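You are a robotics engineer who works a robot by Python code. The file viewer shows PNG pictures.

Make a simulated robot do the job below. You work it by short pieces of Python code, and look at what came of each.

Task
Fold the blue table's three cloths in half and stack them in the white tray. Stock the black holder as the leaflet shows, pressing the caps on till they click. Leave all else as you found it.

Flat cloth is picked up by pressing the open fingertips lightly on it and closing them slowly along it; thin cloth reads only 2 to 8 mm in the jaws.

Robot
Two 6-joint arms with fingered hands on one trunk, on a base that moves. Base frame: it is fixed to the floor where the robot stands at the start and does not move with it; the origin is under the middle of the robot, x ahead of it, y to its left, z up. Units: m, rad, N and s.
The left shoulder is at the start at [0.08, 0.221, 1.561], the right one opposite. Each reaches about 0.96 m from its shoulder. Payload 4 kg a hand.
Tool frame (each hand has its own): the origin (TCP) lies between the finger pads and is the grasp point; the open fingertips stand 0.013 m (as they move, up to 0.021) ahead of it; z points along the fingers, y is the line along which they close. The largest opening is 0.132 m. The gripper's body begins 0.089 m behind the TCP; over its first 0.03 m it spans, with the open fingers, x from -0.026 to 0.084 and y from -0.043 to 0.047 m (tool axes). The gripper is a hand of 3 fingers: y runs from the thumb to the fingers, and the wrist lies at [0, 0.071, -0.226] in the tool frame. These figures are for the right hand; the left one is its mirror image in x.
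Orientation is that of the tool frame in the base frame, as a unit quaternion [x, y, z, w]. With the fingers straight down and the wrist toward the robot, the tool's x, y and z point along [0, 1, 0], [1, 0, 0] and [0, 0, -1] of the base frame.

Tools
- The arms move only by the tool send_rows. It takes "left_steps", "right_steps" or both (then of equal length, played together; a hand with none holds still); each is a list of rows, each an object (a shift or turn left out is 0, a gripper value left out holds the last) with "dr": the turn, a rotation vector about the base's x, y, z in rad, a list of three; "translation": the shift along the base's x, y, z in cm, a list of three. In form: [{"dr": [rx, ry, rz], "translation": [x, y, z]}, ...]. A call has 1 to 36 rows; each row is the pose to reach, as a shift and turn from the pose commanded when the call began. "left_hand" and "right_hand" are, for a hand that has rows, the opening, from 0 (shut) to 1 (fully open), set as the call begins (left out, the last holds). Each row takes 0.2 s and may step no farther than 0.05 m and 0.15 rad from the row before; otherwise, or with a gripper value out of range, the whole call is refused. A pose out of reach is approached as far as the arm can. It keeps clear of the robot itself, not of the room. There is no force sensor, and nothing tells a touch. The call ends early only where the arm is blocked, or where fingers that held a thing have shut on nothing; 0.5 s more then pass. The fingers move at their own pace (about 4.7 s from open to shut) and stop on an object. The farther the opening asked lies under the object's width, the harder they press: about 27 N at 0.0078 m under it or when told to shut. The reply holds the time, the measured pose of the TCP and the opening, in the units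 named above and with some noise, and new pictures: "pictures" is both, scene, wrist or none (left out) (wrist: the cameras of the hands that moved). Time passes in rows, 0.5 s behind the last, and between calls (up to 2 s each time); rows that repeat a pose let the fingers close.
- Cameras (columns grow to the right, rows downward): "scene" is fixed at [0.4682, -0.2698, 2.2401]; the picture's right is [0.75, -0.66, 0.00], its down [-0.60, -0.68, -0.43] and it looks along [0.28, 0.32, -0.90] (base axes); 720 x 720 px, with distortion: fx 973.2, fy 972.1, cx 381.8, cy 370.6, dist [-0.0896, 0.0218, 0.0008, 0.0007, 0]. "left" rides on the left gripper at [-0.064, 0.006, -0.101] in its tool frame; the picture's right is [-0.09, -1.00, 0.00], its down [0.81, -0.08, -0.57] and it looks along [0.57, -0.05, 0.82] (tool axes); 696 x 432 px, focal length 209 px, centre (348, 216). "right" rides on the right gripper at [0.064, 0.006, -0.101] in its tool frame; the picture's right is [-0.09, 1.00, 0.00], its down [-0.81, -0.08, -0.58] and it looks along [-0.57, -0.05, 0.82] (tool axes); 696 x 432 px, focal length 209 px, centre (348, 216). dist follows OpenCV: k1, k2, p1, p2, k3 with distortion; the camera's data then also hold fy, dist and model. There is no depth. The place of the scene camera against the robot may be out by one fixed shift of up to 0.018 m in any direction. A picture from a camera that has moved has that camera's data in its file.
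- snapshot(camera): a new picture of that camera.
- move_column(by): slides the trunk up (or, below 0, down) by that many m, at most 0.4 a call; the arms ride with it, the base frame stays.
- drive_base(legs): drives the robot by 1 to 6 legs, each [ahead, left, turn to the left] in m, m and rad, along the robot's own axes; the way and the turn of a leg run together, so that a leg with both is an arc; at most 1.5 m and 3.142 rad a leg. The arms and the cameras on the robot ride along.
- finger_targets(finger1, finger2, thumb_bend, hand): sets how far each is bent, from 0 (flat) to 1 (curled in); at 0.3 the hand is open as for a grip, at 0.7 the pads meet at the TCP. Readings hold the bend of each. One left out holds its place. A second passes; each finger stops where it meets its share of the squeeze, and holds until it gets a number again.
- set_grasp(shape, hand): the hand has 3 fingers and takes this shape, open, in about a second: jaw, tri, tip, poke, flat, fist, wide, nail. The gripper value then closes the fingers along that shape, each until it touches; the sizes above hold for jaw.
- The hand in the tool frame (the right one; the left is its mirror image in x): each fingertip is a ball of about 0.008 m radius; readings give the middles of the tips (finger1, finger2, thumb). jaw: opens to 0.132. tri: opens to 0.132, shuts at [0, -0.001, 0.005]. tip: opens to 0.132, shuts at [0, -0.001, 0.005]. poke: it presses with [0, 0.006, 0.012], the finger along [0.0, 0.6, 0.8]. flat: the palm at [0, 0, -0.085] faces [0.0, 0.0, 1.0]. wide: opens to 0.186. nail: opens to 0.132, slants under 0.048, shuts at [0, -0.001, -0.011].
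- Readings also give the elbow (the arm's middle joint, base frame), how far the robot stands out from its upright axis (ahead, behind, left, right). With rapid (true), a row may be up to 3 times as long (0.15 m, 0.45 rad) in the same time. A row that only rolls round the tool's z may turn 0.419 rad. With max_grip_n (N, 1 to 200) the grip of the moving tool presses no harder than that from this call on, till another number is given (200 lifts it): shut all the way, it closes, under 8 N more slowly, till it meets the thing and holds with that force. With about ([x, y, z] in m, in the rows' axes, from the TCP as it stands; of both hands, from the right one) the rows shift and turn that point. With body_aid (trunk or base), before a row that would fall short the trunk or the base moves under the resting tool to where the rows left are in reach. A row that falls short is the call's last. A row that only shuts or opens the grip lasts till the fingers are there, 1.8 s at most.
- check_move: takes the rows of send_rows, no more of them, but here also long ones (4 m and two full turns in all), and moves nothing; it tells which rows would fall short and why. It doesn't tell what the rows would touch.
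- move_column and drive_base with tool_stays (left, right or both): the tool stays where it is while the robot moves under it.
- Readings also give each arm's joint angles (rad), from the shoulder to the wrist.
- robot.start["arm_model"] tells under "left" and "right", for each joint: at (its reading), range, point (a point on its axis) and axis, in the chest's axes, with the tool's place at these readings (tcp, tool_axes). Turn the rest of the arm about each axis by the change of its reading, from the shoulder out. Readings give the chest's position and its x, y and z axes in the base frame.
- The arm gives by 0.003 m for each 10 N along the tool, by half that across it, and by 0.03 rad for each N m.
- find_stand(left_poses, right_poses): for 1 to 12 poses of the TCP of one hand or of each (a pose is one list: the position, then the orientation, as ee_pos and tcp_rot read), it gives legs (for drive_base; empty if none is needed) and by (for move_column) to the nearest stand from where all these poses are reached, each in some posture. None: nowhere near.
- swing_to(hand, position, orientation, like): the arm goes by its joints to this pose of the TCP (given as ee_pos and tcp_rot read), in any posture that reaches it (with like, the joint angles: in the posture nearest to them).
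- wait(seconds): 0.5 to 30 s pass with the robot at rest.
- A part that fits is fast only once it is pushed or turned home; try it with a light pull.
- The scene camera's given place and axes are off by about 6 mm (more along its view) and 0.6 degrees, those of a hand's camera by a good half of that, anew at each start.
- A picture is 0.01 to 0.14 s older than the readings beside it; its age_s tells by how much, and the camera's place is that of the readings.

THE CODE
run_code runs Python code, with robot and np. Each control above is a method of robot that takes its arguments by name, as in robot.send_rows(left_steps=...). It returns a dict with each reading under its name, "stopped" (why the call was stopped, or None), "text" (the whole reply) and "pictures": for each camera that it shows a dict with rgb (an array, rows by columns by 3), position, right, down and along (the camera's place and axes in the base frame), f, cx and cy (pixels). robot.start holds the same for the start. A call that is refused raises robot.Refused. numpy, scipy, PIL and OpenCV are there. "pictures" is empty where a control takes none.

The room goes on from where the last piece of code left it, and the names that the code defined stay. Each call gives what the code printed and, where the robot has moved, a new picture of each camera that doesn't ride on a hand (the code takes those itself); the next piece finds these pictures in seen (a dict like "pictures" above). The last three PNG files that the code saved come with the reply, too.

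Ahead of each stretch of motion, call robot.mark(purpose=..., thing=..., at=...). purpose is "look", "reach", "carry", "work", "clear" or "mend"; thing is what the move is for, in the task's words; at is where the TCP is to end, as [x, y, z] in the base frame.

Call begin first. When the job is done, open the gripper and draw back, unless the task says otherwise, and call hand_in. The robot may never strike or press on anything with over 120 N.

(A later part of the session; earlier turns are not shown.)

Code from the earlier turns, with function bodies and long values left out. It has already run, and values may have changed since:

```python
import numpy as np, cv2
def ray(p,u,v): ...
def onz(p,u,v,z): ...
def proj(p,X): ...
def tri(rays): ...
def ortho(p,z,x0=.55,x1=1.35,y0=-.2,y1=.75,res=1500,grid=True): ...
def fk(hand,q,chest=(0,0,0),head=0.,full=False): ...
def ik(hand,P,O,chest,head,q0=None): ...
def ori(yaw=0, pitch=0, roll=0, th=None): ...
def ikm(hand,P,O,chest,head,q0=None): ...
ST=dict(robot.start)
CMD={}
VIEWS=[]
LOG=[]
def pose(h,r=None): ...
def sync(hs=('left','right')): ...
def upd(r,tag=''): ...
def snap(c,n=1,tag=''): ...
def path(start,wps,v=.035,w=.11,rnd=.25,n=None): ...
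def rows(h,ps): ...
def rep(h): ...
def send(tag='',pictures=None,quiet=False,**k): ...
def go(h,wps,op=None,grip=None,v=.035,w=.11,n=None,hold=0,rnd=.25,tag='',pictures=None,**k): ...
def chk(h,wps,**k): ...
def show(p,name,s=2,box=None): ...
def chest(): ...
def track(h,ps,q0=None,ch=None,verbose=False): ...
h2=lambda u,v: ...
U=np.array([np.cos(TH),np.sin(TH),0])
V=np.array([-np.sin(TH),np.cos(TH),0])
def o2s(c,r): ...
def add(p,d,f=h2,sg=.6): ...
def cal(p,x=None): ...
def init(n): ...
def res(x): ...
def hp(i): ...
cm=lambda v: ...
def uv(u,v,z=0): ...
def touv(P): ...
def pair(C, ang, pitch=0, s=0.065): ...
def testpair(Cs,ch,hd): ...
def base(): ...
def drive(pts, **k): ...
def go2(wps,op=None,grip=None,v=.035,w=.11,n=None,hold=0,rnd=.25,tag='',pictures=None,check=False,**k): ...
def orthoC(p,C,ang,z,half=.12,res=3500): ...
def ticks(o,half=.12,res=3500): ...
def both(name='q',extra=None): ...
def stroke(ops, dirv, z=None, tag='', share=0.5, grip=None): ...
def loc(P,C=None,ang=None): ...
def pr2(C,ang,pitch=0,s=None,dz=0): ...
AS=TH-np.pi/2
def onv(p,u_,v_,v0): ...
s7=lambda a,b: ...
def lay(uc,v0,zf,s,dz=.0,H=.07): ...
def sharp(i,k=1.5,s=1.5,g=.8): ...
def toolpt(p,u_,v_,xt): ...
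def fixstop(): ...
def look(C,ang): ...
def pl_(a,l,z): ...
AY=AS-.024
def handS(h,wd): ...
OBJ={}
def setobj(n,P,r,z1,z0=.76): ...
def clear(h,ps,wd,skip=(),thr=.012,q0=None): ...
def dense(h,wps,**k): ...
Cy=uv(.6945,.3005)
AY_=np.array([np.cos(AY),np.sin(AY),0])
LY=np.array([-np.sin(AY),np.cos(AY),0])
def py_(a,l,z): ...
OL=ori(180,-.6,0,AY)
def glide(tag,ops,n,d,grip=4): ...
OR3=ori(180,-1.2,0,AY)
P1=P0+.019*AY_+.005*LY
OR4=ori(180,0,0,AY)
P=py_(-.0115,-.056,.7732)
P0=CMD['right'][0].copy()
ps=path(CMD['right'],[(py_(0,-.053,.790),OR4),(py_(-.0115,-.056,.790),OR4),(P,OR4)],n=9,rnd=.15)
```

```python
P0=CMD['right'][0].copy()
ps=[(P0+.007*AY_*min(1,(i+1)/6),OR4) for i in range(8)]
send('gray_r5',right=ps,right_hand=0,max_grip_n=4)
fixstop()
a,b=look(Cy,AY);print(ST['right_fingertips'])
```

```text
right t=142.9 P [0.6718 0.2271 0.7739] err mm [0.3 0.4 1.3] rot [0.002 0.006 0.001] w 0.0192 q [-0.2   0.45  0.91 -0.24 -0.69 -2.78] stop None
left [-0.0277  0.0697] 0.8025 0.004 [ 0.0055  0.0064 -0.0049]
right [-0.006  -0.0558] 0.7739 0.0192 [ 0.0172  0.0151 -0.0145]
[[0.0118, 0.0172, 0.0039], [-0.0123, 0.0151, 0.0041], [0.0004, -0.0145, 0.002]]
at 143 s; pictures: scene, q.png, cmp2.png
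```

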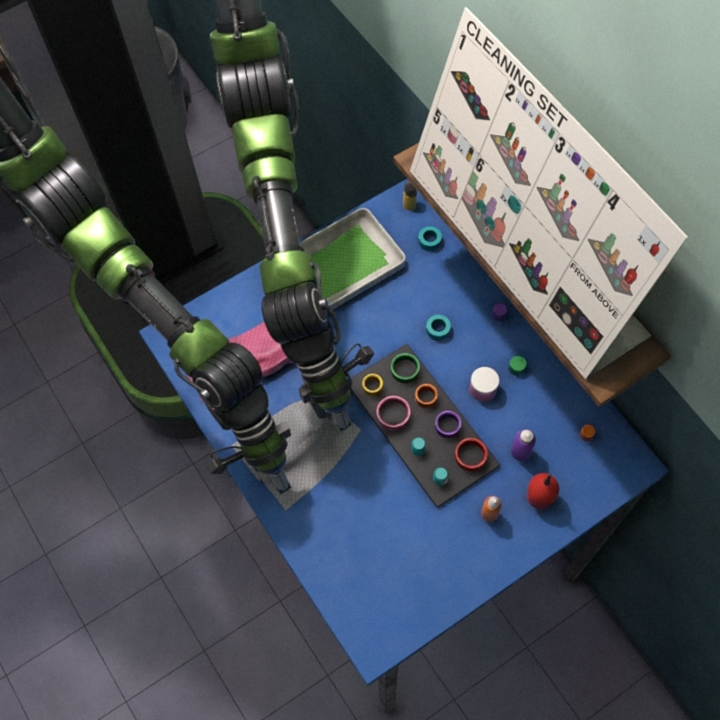

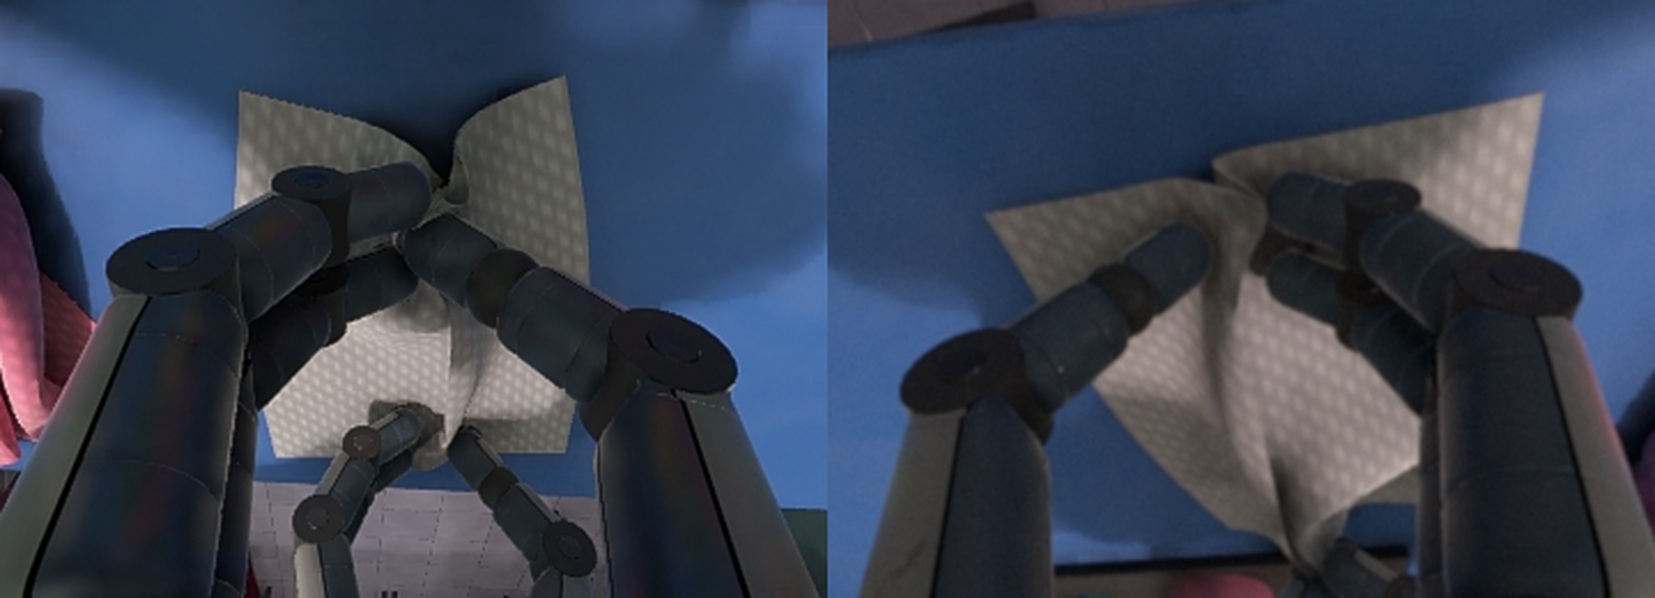

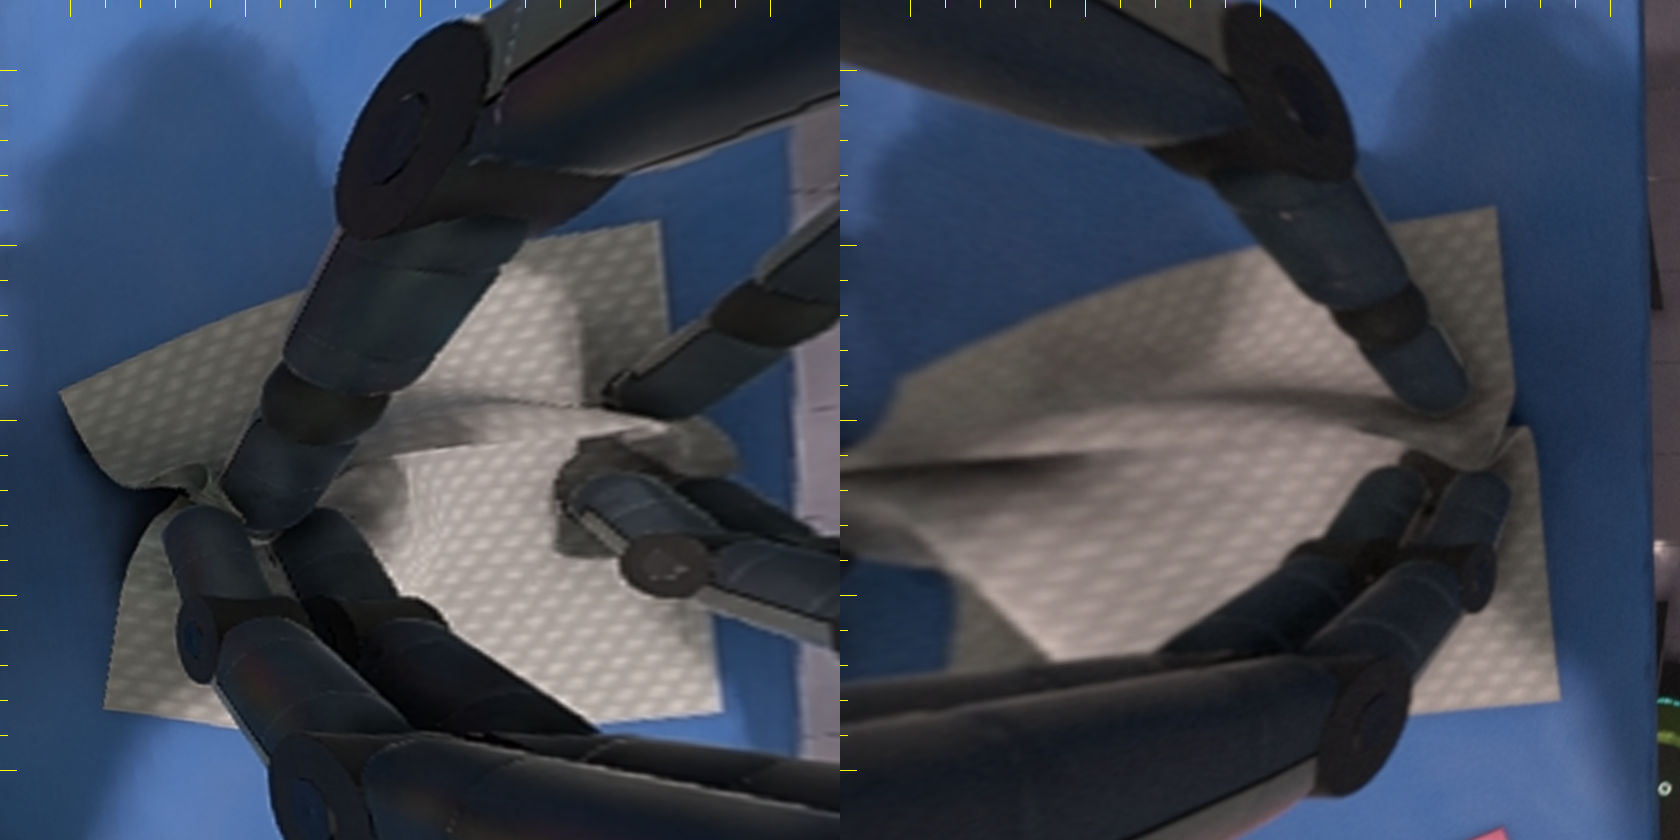

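```python
P0=CMD['right'][0].copy()
ps=[(P0+.003*AY_*min(1,(i+1)/4)+np.array([0,0,.0004]),OR4) for i in range(7)]
send('gray_r6',right=ps,right_hand=0,max_grip_n=7.5)
fixstop()
a,b=look(Cy,AY);print(ST['right_fingertips'])
```

```text
right t=144.9 P [0.6711 0.2237 0.7738] err mm [0.  0.  0.8] rot [0.    0.004 0.001] w 0.0056 q [-0.2   0.46  0.9  -0.24 -0.68 -2.78] stop None
left [-0.0274  0.0697] 0.8024 0.004 [ 0.0055  0.0064 -0.0049]
right [-0.0025 -0.056 ] 0.7738 0.0056 [ 0.0068  0.0067 -0.0057]
[[0.0121, 0.0068, 0.0031], [-0.0119, 0.0067, 0.0035], [-0.0006, -0.0057, 0.0009]]
at 145 s; pictures: scene, q.png, cmp2.png
```

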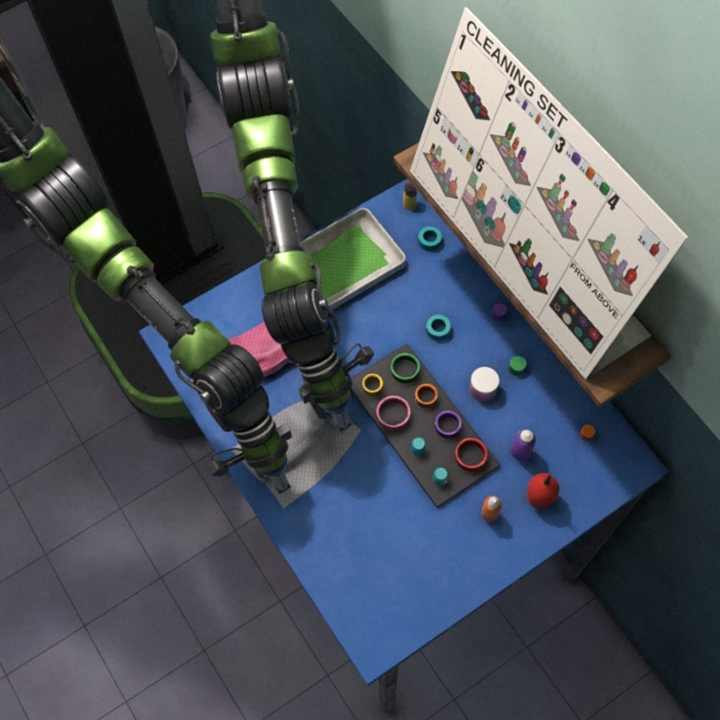

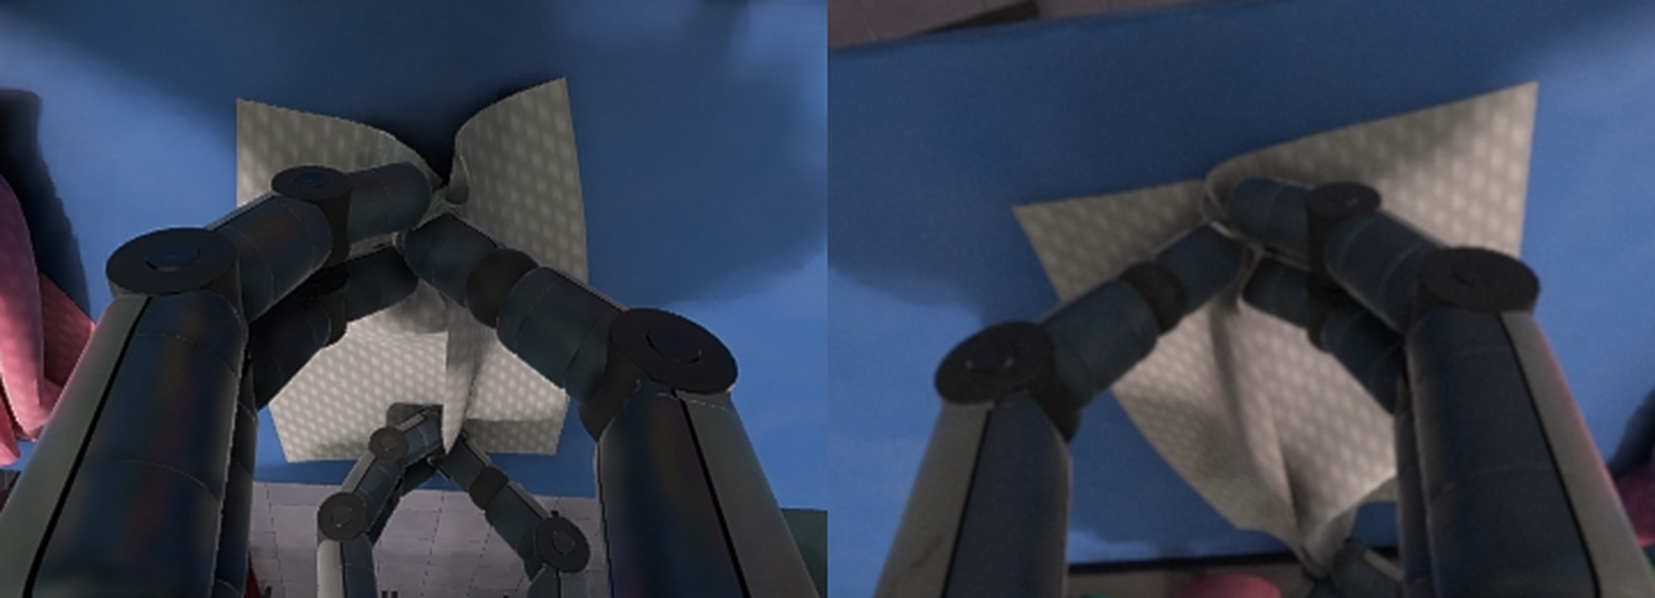

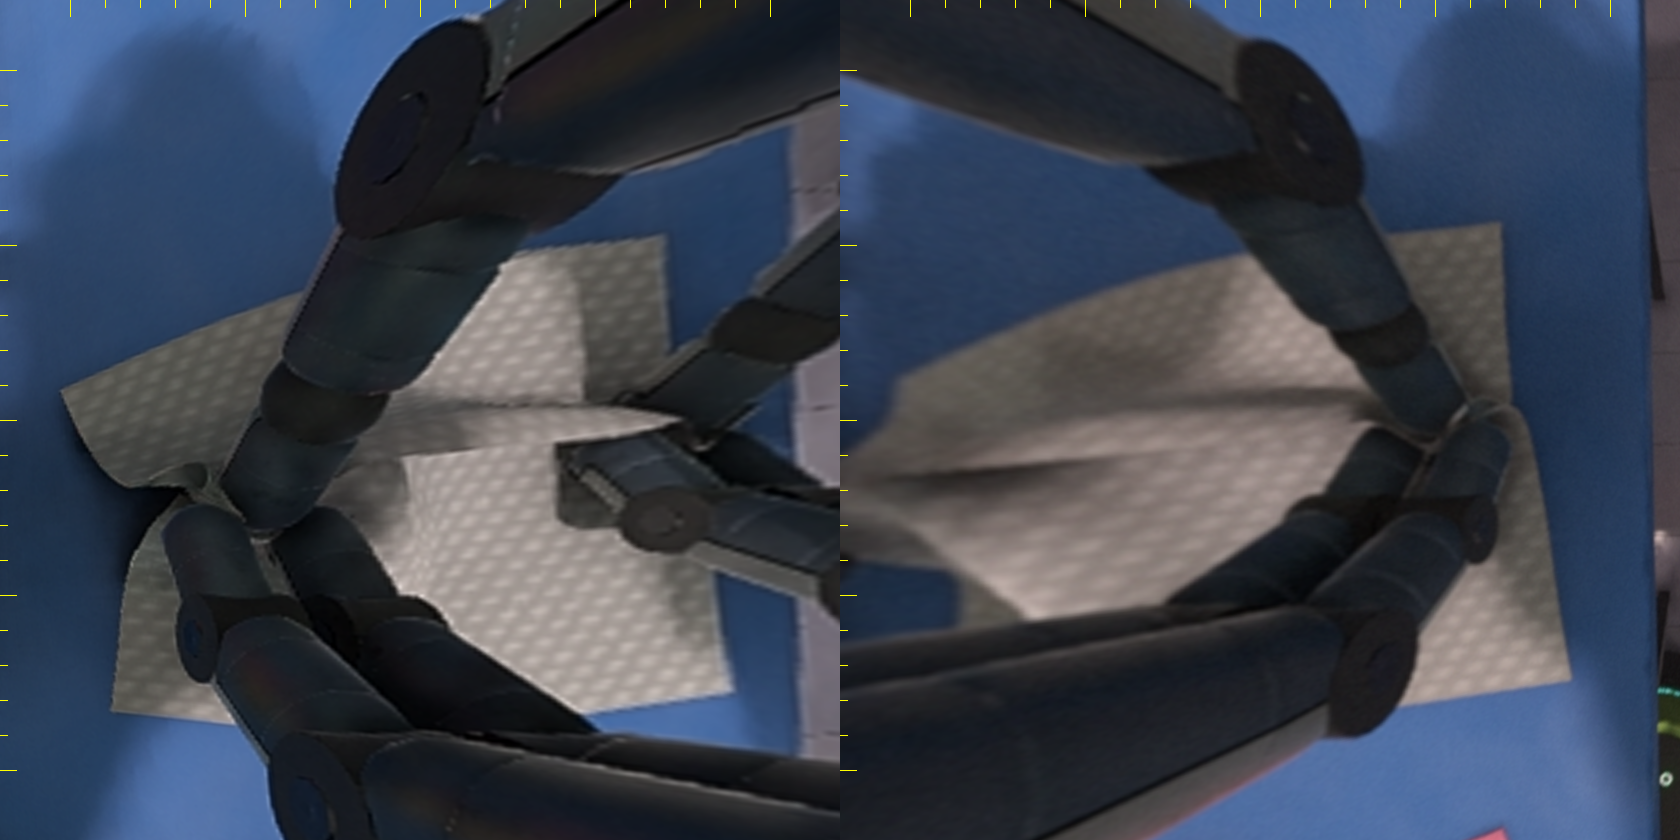

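```python
Cm=py_(-.03,.003,.945)
W=[{'left':(py_(-.024,.0705,.83),OL),'right':(py_(-.014,-.060,.822),OR4)},pr2(Cm,AS,0,.0665)]
for h in('left','right'): clear(h,dense(h,[x[h] for x in W]),.005,skip=('table',))
robot.mark(purpose='work',thing='grey cloth',at=[float(x) for x in W[-1]['left'][0]])
go2(W,v=.022,check=True,tag='gray_lift');fixstop()
a,b=both()
```

```text
left clearance {}
right clearance {}
left t=147.5 P [0.7989 0.233  0.9449] err mm [-0.6 -1.1 -0.1] rot [-0.002  0.006  0.005] w 0.004 q [-0.41  0.44  1.42 -0.27 -1.22 -2.72] stop None
right t=147.5 P [0.6672 0.2507 0.9455] err mm [-0.3  0.3  0.5] rot [-0.006  0.002  0.001] w 0.004 q [-0.2   0.34  1.58 -0.14 -1.23 -2.95] stop None
at 148 s; pictures: scene, l.png, r.png
```

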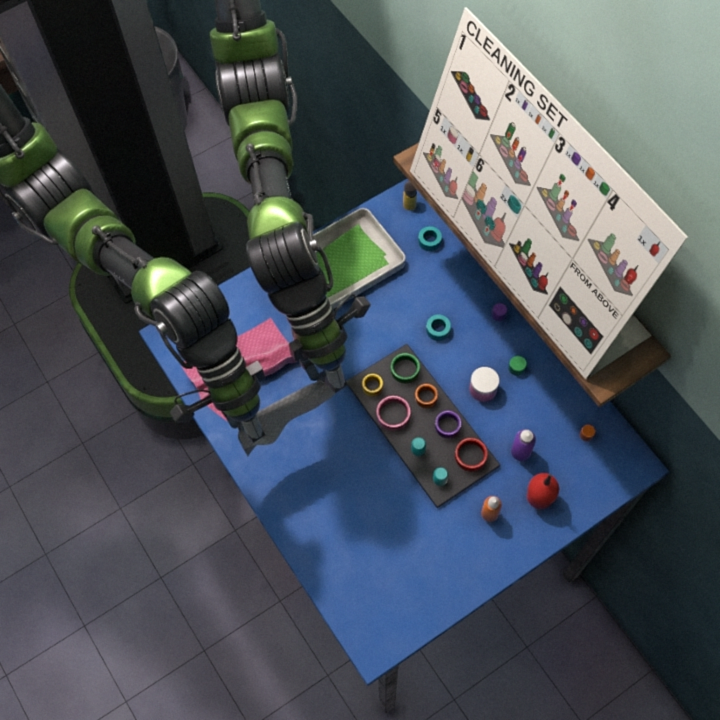

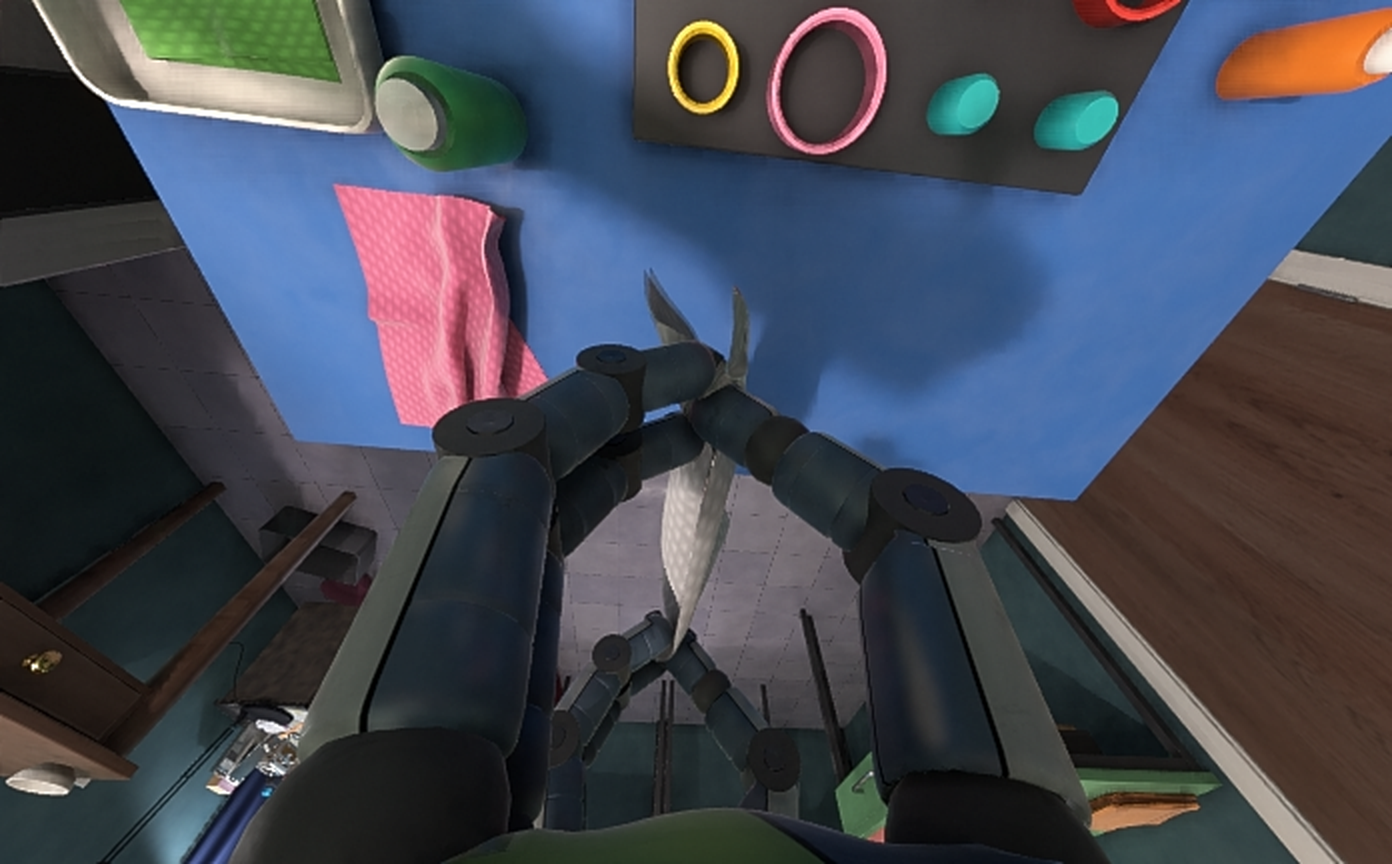

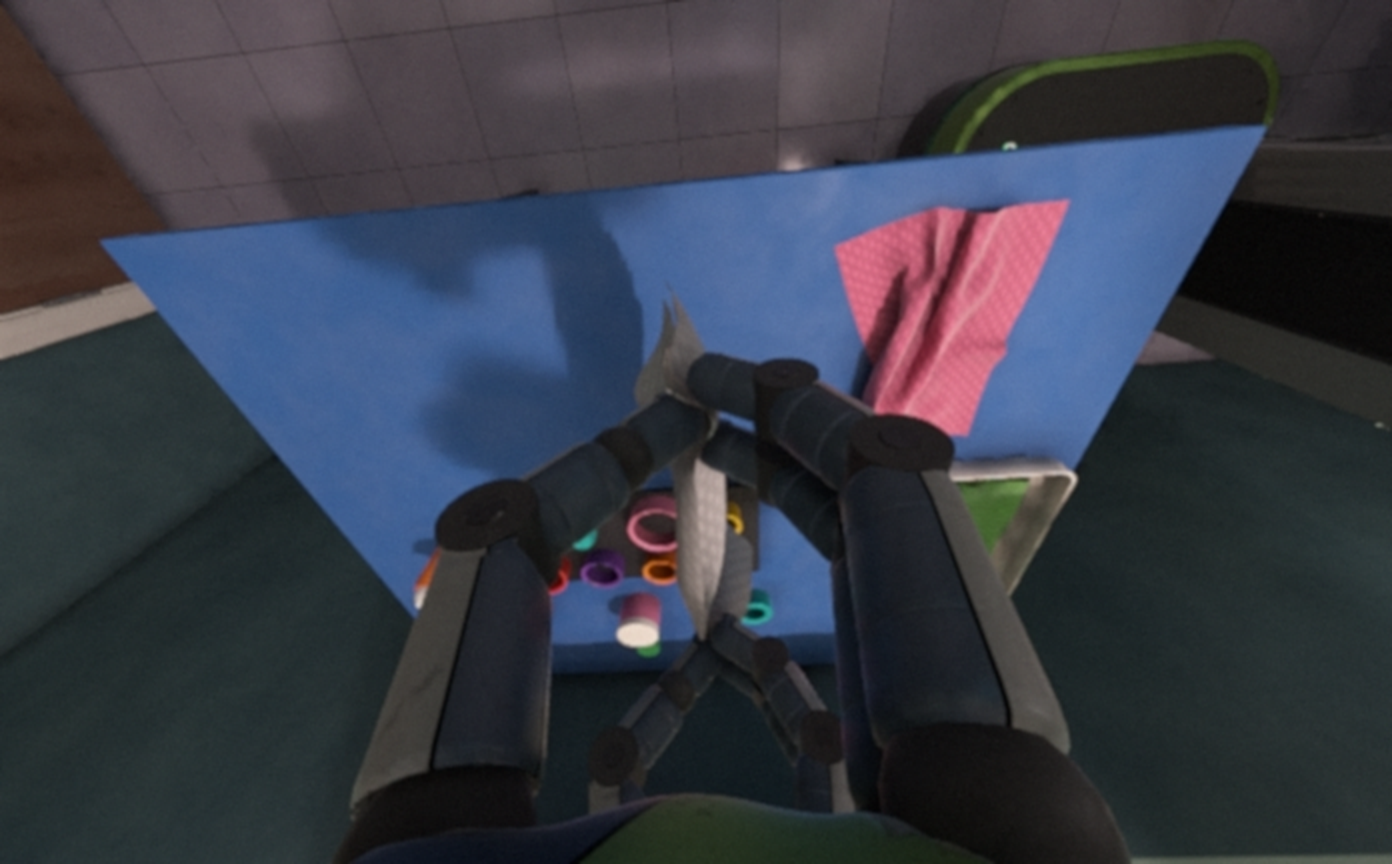

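```python
L38,R38=a,b
def zat(p,px,XY):
    o,d=ray(cal(p),*px);t=np.dot(np.array(XY)[:2]-o[:2],d[:2])/np.dot(d[:2],d[:2]);X=o+t*d
    return X[2],np.linalg.norm(X[:2]-np.array(XY)[:2])
print(zat(a,h2(408,115),OBJ['gbottle'][0]))
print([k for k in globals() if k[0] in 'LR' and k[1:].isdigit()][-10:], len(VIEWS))
# hang length from the corners: assume they lie ~2 cm outside the pinch
for p,h,pxs in((a,'left',[(648,270),(735,285)]),(b,'right',[(670,287),(667,300)])):
    for px in pxs:
        o,d=ray(cal(p),*h2(*px));P=pose(h)[0];sg=1 if h=='left' else -1
        out=[]
        for off in(.015,.02,.025):
            t=((P@U+sg*off)-o@U)/(d@U);X=o+t*d;out.append((round(X[2]-P[2],3),round((X-P)@V,3)))
        print(h,out)
for bu,bv in((.807,1.005),(.82,1.0),(.83,1.0)):
    ch=(uv(bu,bv,1.431),AS)
    W=lay(.923,.513,.768,.0665,-.004,.07)
    sh=uv(bu,bv,0)-base()[0]
    for h in('left','right'):
        ps=path((CMD[h][0]+sh,CMD[h][1]),[pr2(uv(.90,.49,.945),AS,4,.0665)[h]]+[x[h] for x in W],n=24)
        track(h,ps,ch=ch)
```

```text
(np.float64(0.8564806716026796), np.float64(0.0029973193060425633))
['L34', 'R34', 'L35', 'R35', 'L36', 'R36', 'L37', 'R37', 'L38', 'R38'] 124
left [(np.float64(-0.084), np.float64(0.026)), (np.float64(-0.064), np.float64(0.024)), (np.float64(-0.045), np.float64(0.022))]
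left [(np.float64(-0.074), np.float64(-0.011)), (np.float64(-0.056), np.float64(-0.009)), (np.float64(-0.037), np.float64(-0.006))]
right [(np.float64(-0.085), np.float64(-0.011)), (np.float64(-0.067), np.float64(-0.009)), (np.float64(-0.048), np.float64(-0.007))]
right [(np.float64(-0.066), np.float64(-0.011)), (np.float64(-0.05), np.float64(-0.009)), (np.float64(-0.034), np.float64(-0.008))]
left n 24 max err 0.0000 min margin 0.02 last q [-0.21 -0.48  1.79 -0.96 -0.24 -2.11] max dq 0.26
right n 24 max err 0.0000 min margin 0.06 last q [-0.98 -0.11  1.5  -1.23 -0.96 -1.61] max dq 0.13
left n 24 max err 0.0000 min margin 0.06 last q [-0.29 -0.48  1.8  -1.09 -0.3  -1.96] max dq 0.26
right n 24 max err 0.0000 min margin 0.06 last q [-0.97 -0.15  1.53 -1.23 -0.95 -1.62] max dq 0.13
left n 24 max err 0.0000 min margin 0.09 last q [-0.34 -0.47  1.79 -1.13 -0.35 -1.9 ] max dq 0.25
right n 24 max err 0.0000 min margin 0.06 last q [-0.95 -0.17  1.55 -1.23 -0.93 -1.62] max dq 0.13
at 148 s; pictures: none, as the robot has not moved
```

```python
Cs=uv(.923,.512,.868)
robot.mark(purpose='carry',thing='grey cloth',at=[float(x) for x in pr2(Cs,AS,16,.0665)['left'][0]])
drive([(uv(.815,1.005,0),AS)])
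W=[pr2(uv(.80,.47,.945),AS,3,.0665),pr2(uv(.855,.52,.90),AS,8,.0665),pr2(uv(.89,.525,.875),AS,12,.0665),pr2(Cs,AS,16,.0665)]
ok=True
for h in('left','right'):
    o=clear(h,dense(h,[x[h] for x in W]),.005,thr=.02);ok&=all(v[0]>.004 for v in o.values())
    track(h,dense(h,[x[h] for x in W]))
print(ok)
```

```text
legs [[-0.036, 0.06, -0.002]] -> [0.8144 1.0047] -1.6934024425323004 t 149.7 None
left clearance {'shelf': (-0.0111, 40, 43)}
left n 41 max err 0.0000 min margin 0.09 last q [-0.16 -0.24  1.94 -0.19 -0.74 -2.91] max dq 0.03
right clearance {}
right n 41 max err 0.0000 min margin 0.06 last q [-0.74  0.02  1.68 -0.72 -1.01 -2.23] max dq 0.03
False
at 150 s; pictures: scene
```

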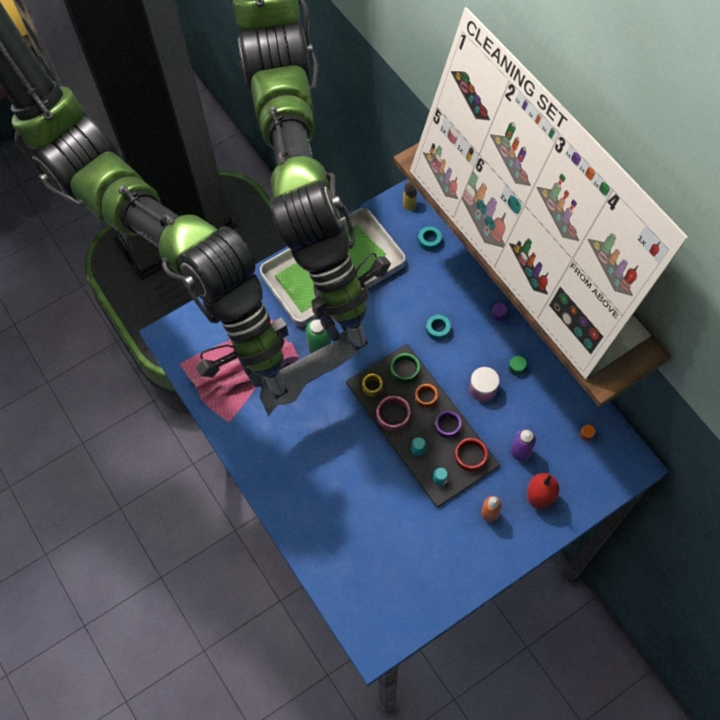

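```python
S=handS('left',.005);print(S[38:])
for t,r in LOG:
    if 'left_ee_pos' in r and touv(r['left_ee_pos'])[0]>.95: print(t,touv(r['left_ee_pos']),r['left_ee_pos'][2],touv(r['right_ee_pos']),r['right_ee_pos'][2])
for z in(.86,.868):
  for v0 in(.512,.52):
    for pi in(8,12,16,20):
        print(z,v0,pi,end=' ');clear('left',[pr2(uv(.923,v0,z),AS,pi,.0665)['left']],.005,thr=.03)
```

```text
[[ 0.     0.    -0.135  0.038]
 [ 0.     0.025 -0.168  0.04 ]
 [ 0.     0.05  -0.2    0.044]
 [ 0.     0.071 -0.226  0.058]
 [-0.066  0.006 -0.106  0.02 ]
 [-0.045  0.006 -0.125  0.018]
 [ 0.035  0.01  -0.14   0.014]]
glay [0.9831 0.5814] 0.784 [0.8601 0.5825] 0.7859
gopen [0.9829 0.5804] 0.7872 [0.8595 0.58  ] 0.7871
grelease [0.9802 0.6201] 0.8404 [0.8567 0.6198] 0.8399
0.86 0.512 8 left clearance {'shelf': (-0.0083, 0, 43), 'leaflet': (0.0091, 0, 43)}
0.86 0.512 12 left clearance {'shelf': (-0.0065, 0, 43), 'leaflet': (0.017, 0, 43)}
0.86 0.512 16 left clearance {'shelf': (-0.0039, 0, 43), 'leaflet': (0.0238, 0, 38)}
0.86 0.512 20 left clearance {'shelf': (0.0019, 0, 43), 'leaflet': (0.0297, 0, 38)}
0.86 0.52 8 left clearance {'shelf': (-0.0083, 0, 43), 'leaflet': (0.0155, 0, 43)}
0.86 0.52 12 left clearance {'shelf': (-0.0063, 0, 43), 'leaflet': (0.0229, 0, 38)}
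0.86 0.52 16 left clearance {'shelf': (-0.0007, 0, 43), 'leaflet': (0.0286, 0, 38)}
0.86 0.52 20 left clearance {'shelf': (0.007, 0, 43)}
0.868 0.512 8 left clearance {'shelf': (-0.0143, 0, 43), 'leaflet': (0.0049, 0, 43)}
0.868 0.512 12 left clearance {'shelf': (-0.0134, 0, 43), 'leaflet': (0.0134, 0, 43)}
0.868 0.512 16 left clearance {'shelf': (-0.0111, 0, 43), 'leaflet': (0.022, 0, 43)}
0.868 0.512 20 left clearance {'shelf': (-0.0041, 0, 43), 'leaflet': (0.0286, 0, 38)}
0.868 0.52 8 left clearance {'shelf': (-0.0143, 0, 43), 'leaflet': (0.0123, 0, 43)}
0.868 0.52 12 left clearance {'shelf': (-0.013, 0, 43), 'leaflet': (0.0208, 0, 43)}
0.868 0.52 16 left clearance {'shelf': (-0.0059, 0, 43), 'leaflet': (0.0279, 0, 38)}
0.868 0.52 20 left clearance {'shelf': (0.0026, 0, 43)}
at 150 s; pictures: none, as the robot has not moved
```

```python
Cs=uv(.921,.514,.846)
W=[pr2(uv(.80,.475,.945),AS,5,.0665),pr2(uv(.855,.535,.895),AS,13,.0665),pr2(uv(.898,.545,.866),AS,20,.0665),pr2(uv(.919,.530,.852),AS,21,.0665),pr2(Cs,AS,21,.0665)]
ok=True
for h in('left','right'):
    o=clear(h,dense(h,[x[h] for x in W],rnd=.15),.005,thr=.025);ok&=all(v[0]>.007 for v in o.values())
    track(h,dense(h,[x[h] for x in W]))
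print(ok)
if ok:
    go2(W,v=.022,w=.08,rnd=.15,check=True,tag='gray_carry');fixstop()
    a,b=both()
```

```text
left clearance {'shelf': (0.017, 40, 43)}
left n 41 max err 0.0000 min margin 0.20 last q [-0.18 -0.29  1.88 -0.29 -0.56 -2.81] max dq 0.05
right clearance {}
right n 41 max err 0.0000 min margin 0.06 last q [-0.77 -0.02  1.63 -0.87 -0.92 -2.07] max dq 0.04
True
left t=154.5 P [1.0446 0.3896 0.8466] err mm [1.5 0.6 0.6] rot [-0.001 -0.003 -0.001] w 0.004 q [-0.18 -0.29  1.89 -0.3  -0.56 -2.79] stop None
right t=154.5 P [0.9121 0.4061 0.8471] err mm [1.  0.8 1.1] rot [ 0.004 -0.     0.001] w 0.004 q [-0.77 -0.02  1.64 -0.87 -0.92 -2.08] stop None
at 154 s; pictures: scene, l.png, r.png
```

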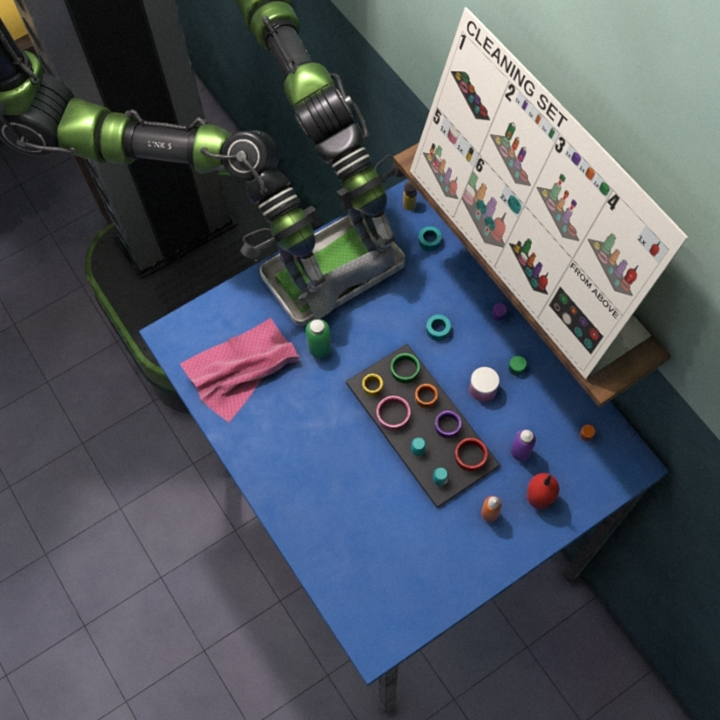

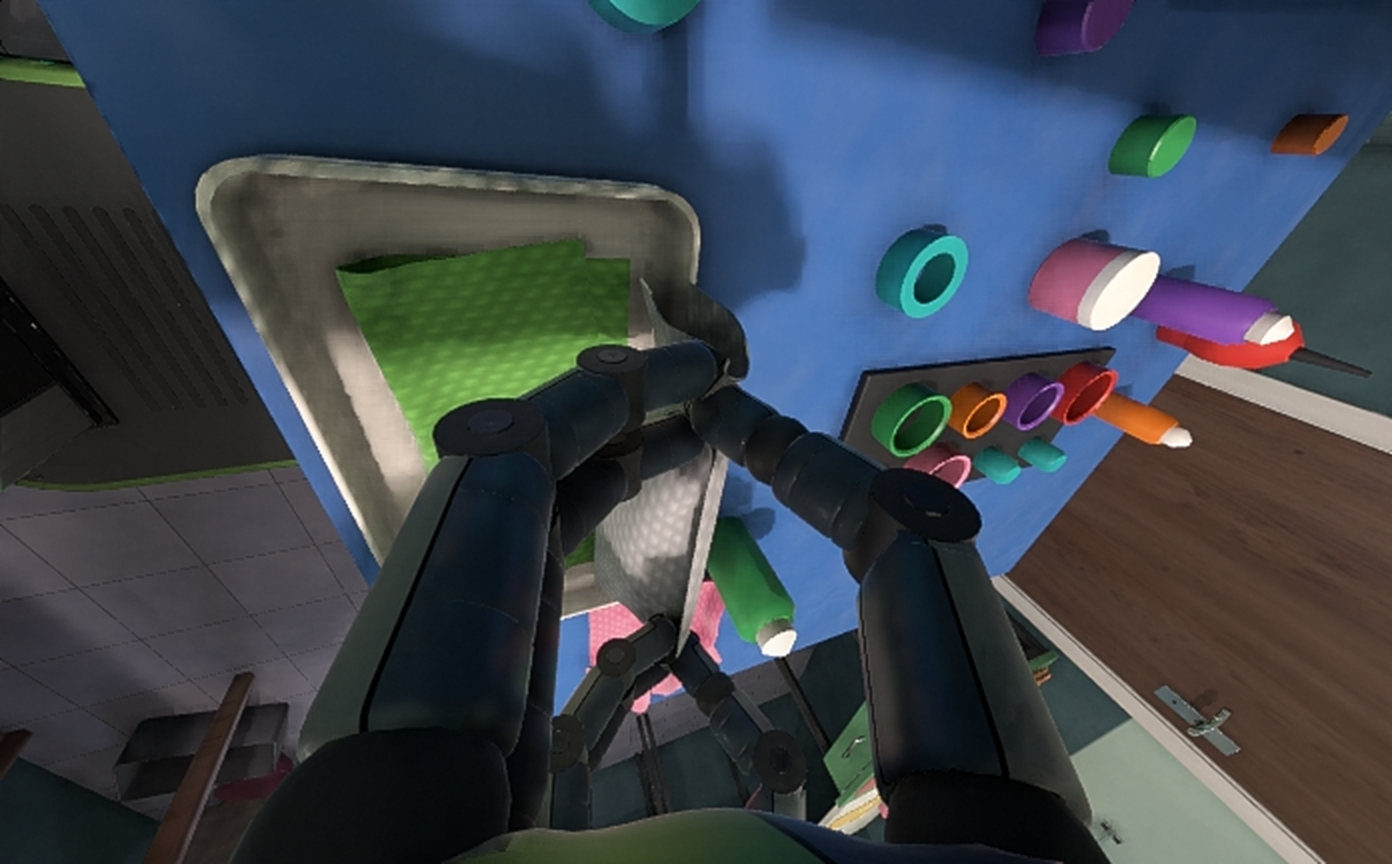

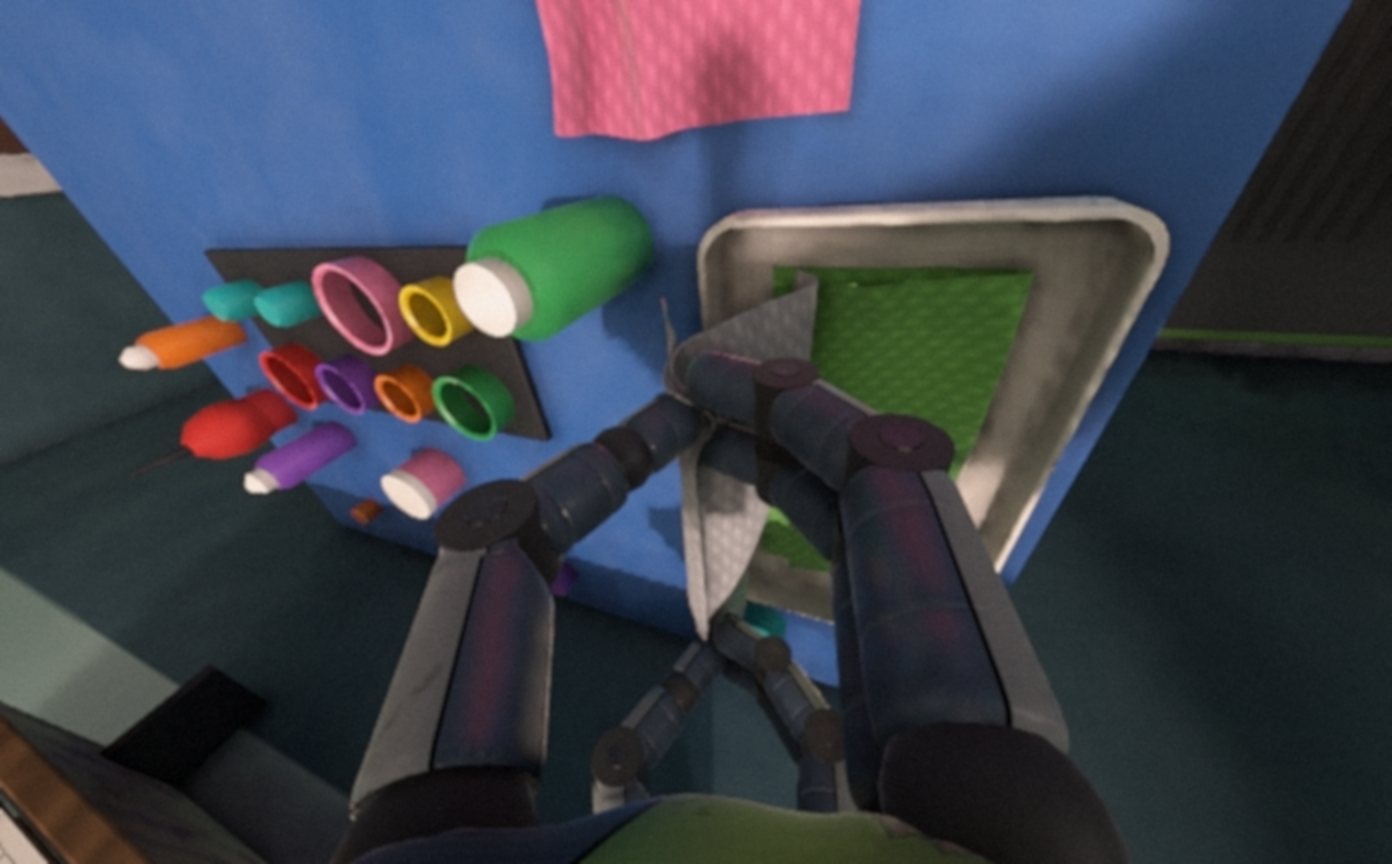

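```python
L39,R39=a,b
sc=snap('scene',4);show(sharp(sc['rgb'],1,1.2,.7),'z',6,(250,190,420,340))
show(sharp(a['rgb'],1,1.2,.7),'l',6,(270,110,400,340));show(sharp(b['rgb'],1.5,1.5,.7),'r',6,(310,110,440,340))
for p,h,pxs in((a,'left',[(642,278),(690,283)]),(b,'right',[(798,272),(663,298)])):
    for px in pxs:
        print(h,px,[(z,touv(onz(cal(p),*h2(*px),z)).round(3).tolist()) for z in(.767,.775,.785,.795)])
print([touv(onz(cal(a),*h2(*px),.765)) for px in[(630,260),(583,240),(337,267)]],[touv(onz(cal(b),*h2(*px),.765)) for px in[(773,267),(1032,273)]])
```

```text
left (642, 278) [(0.767, [1.003, 0.513]), (0.775, [1.006, 0.516]), (0.785, [1.008, 0.518]), (0.795, [1.011, 0.521])]
left (690, 283) [(0.767, [1.001, 0.492]), (0.775, [1.003, 0.495]), (0.785, [1.006, 0.499]), (0.795, [1.009, 0.503])]
right (798, 272) [(0.767, [0.835, 0.53]), (0.775, [0.833, 0.531]), (0.785, [0.83, 0.533]), (0.795, [0.827, 0.534])]
right (663, 298) [(0.767, [0.847, 0.469]), (0.775, [0.844, 0.473]), (0.785, [0.841, 0.478]), (0.795, [0.837, 0.483])]
[array([1.0099, 0.5179]), array([1.017 , 0.5358]), array([1.0073, 0.6143])] [array([0.8335, 0.5197]), array([0.8355, 0.6079])]
at 154 s; pictures: z.png, l.png, r.png
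```

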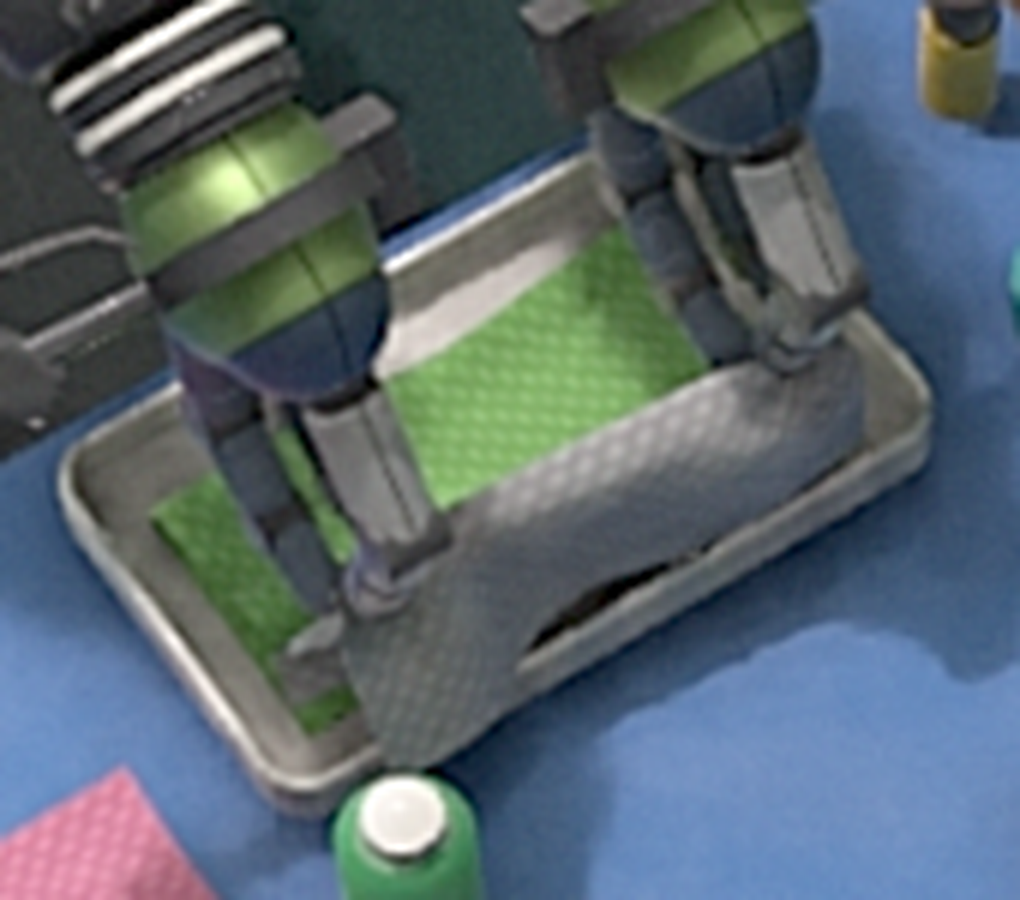

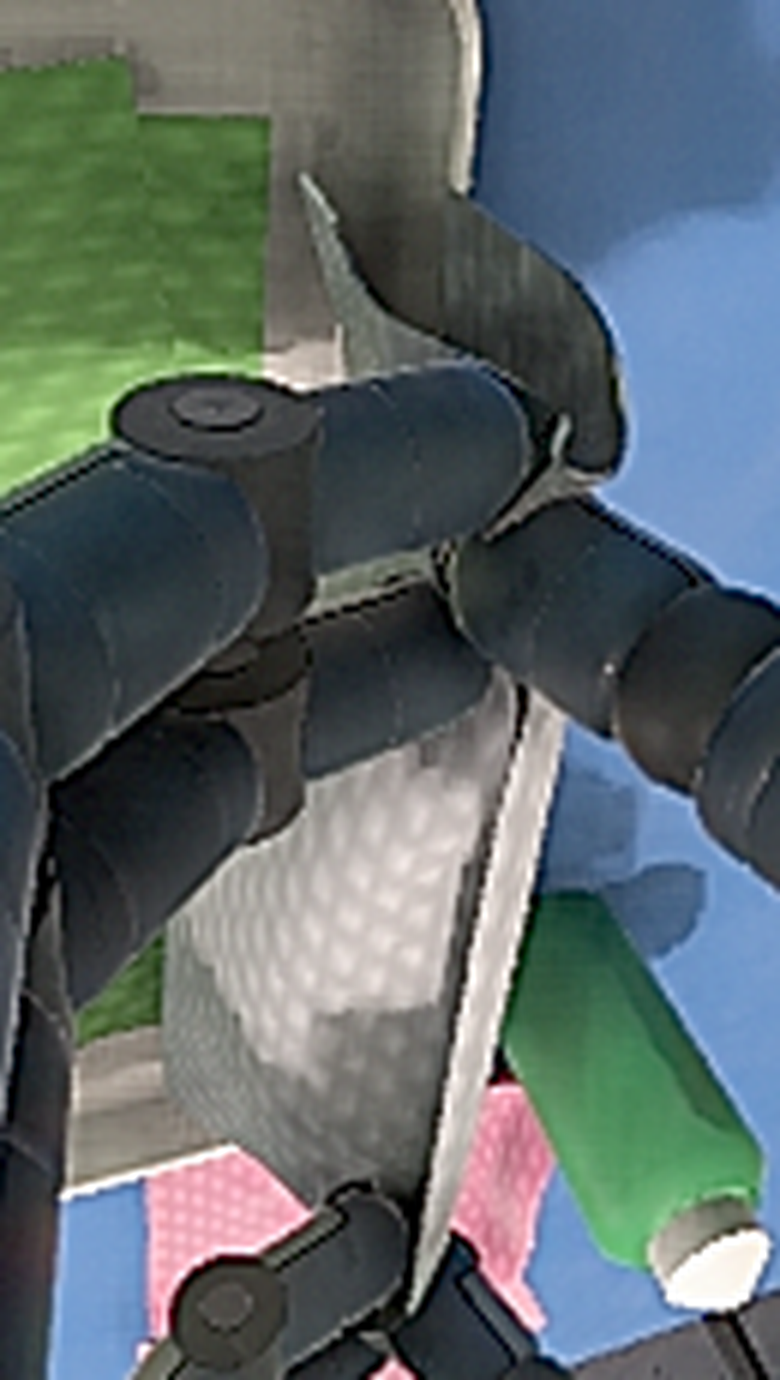

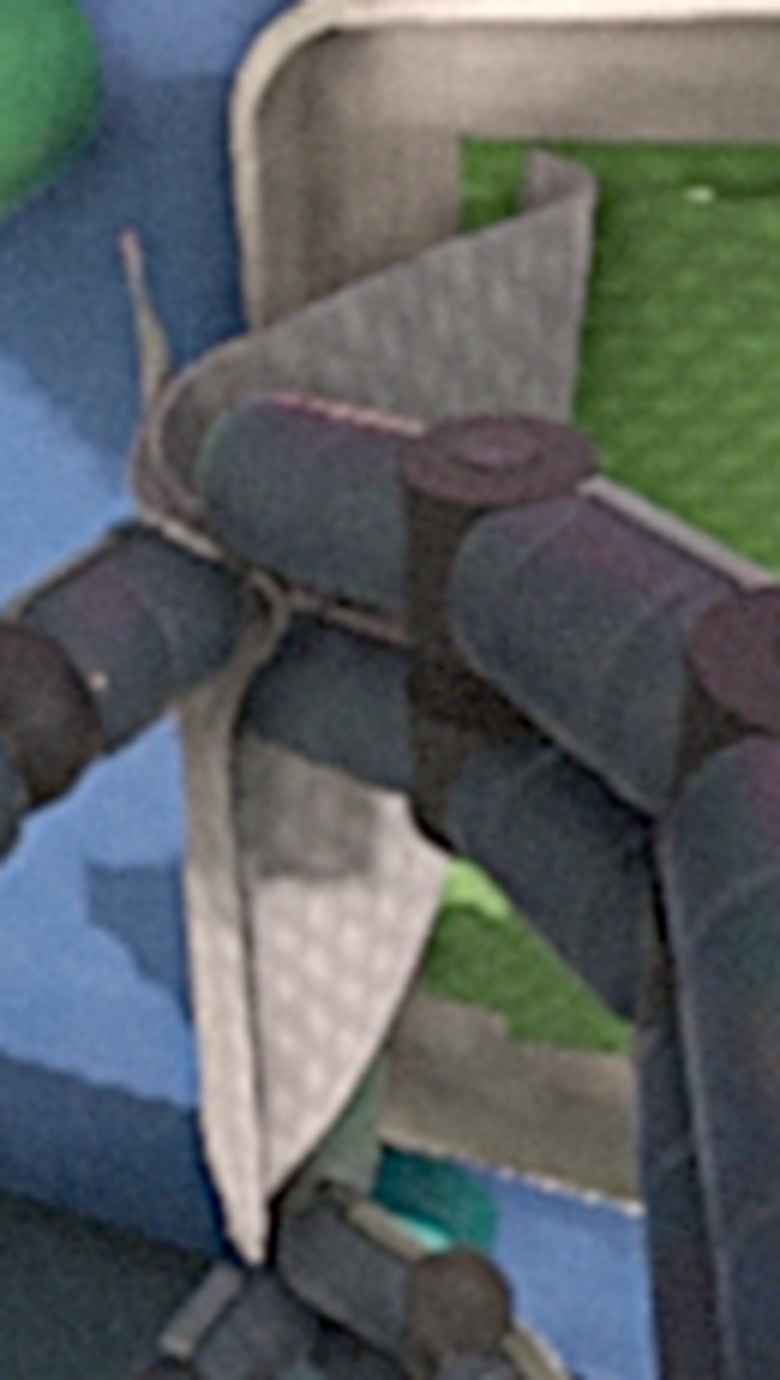

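```python
def prv(uc,s,l,r,pitch):
    O=ori(180,pitch,0,AS)
    return {'left':(uv(uc+s,l[0],l[1]),O),'right':(uv(uc-s,r[0],r[1]),O)}
W=[prv(.921,.066,(.513,.848),(.505,.859),21),prv(.921,.066,(.516,.840),(.509,.850),21),prv(.921,.0665,(.541,.829),(.537,.840),22),prv(.921,.0665,(.563,.811),(.566,.818),25),prv(.921,.0665,(.579,.789),(.588,.790),28)]
ok=True
for h in('left','right'):
    o=clear(h,dense(h,[x[h] for x in W],rnd=.12),.005,thr=.025,skip=('tray',));ok&=all(v[0]>.007 for v in o.values())
    track(h,dense(h,[x[h] for x in W]))
if ok:
    robot.mark(purpose='carry',thing='grey cloth',at=[float(x) for x in W[-1]['left'][0]])
    go2(W,v=.011,w=.06,rnd=.12,check=True,tag='gray_lay');fixstop()
    a,b=both()
```

```text
left clearance {'shelf': (0.017, 0, 43), 'table': (0.0105, 40, 0)}
left n 41 max err 0.0000 min margin 0.21 last q [-0.26 -0.45  1.77 -1.05 -0.28 -2.01] max dq 0.05
right clearance {'table': (0.0115, 40, 0)}
right n 41 max err 0.0000 min margin 0.90 last q [-0.97 -0.14  1.53 -1.23 -0.95 -1.62] max dq 0.02
left t=157.8 P [1.0516 0.4545 0.7895] err mm [0.5 1.  0.5] rot [-0.003  0.001  0.001] w 0.004 q [-0.27 -0.46  1.78 -1.09 -0.29 -1.97] stop None
right t=157.8 P [0.9211 0.4794 0.7908] err mm [0.9 0.7 0.8] rot [0.001 0.004 0.   ] w 0.004 q [-0.99 -0.15  1.54 -1.23 -0.97 -1.62] stop None
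at 158 s; pictures: scene, l.png, r.png
```

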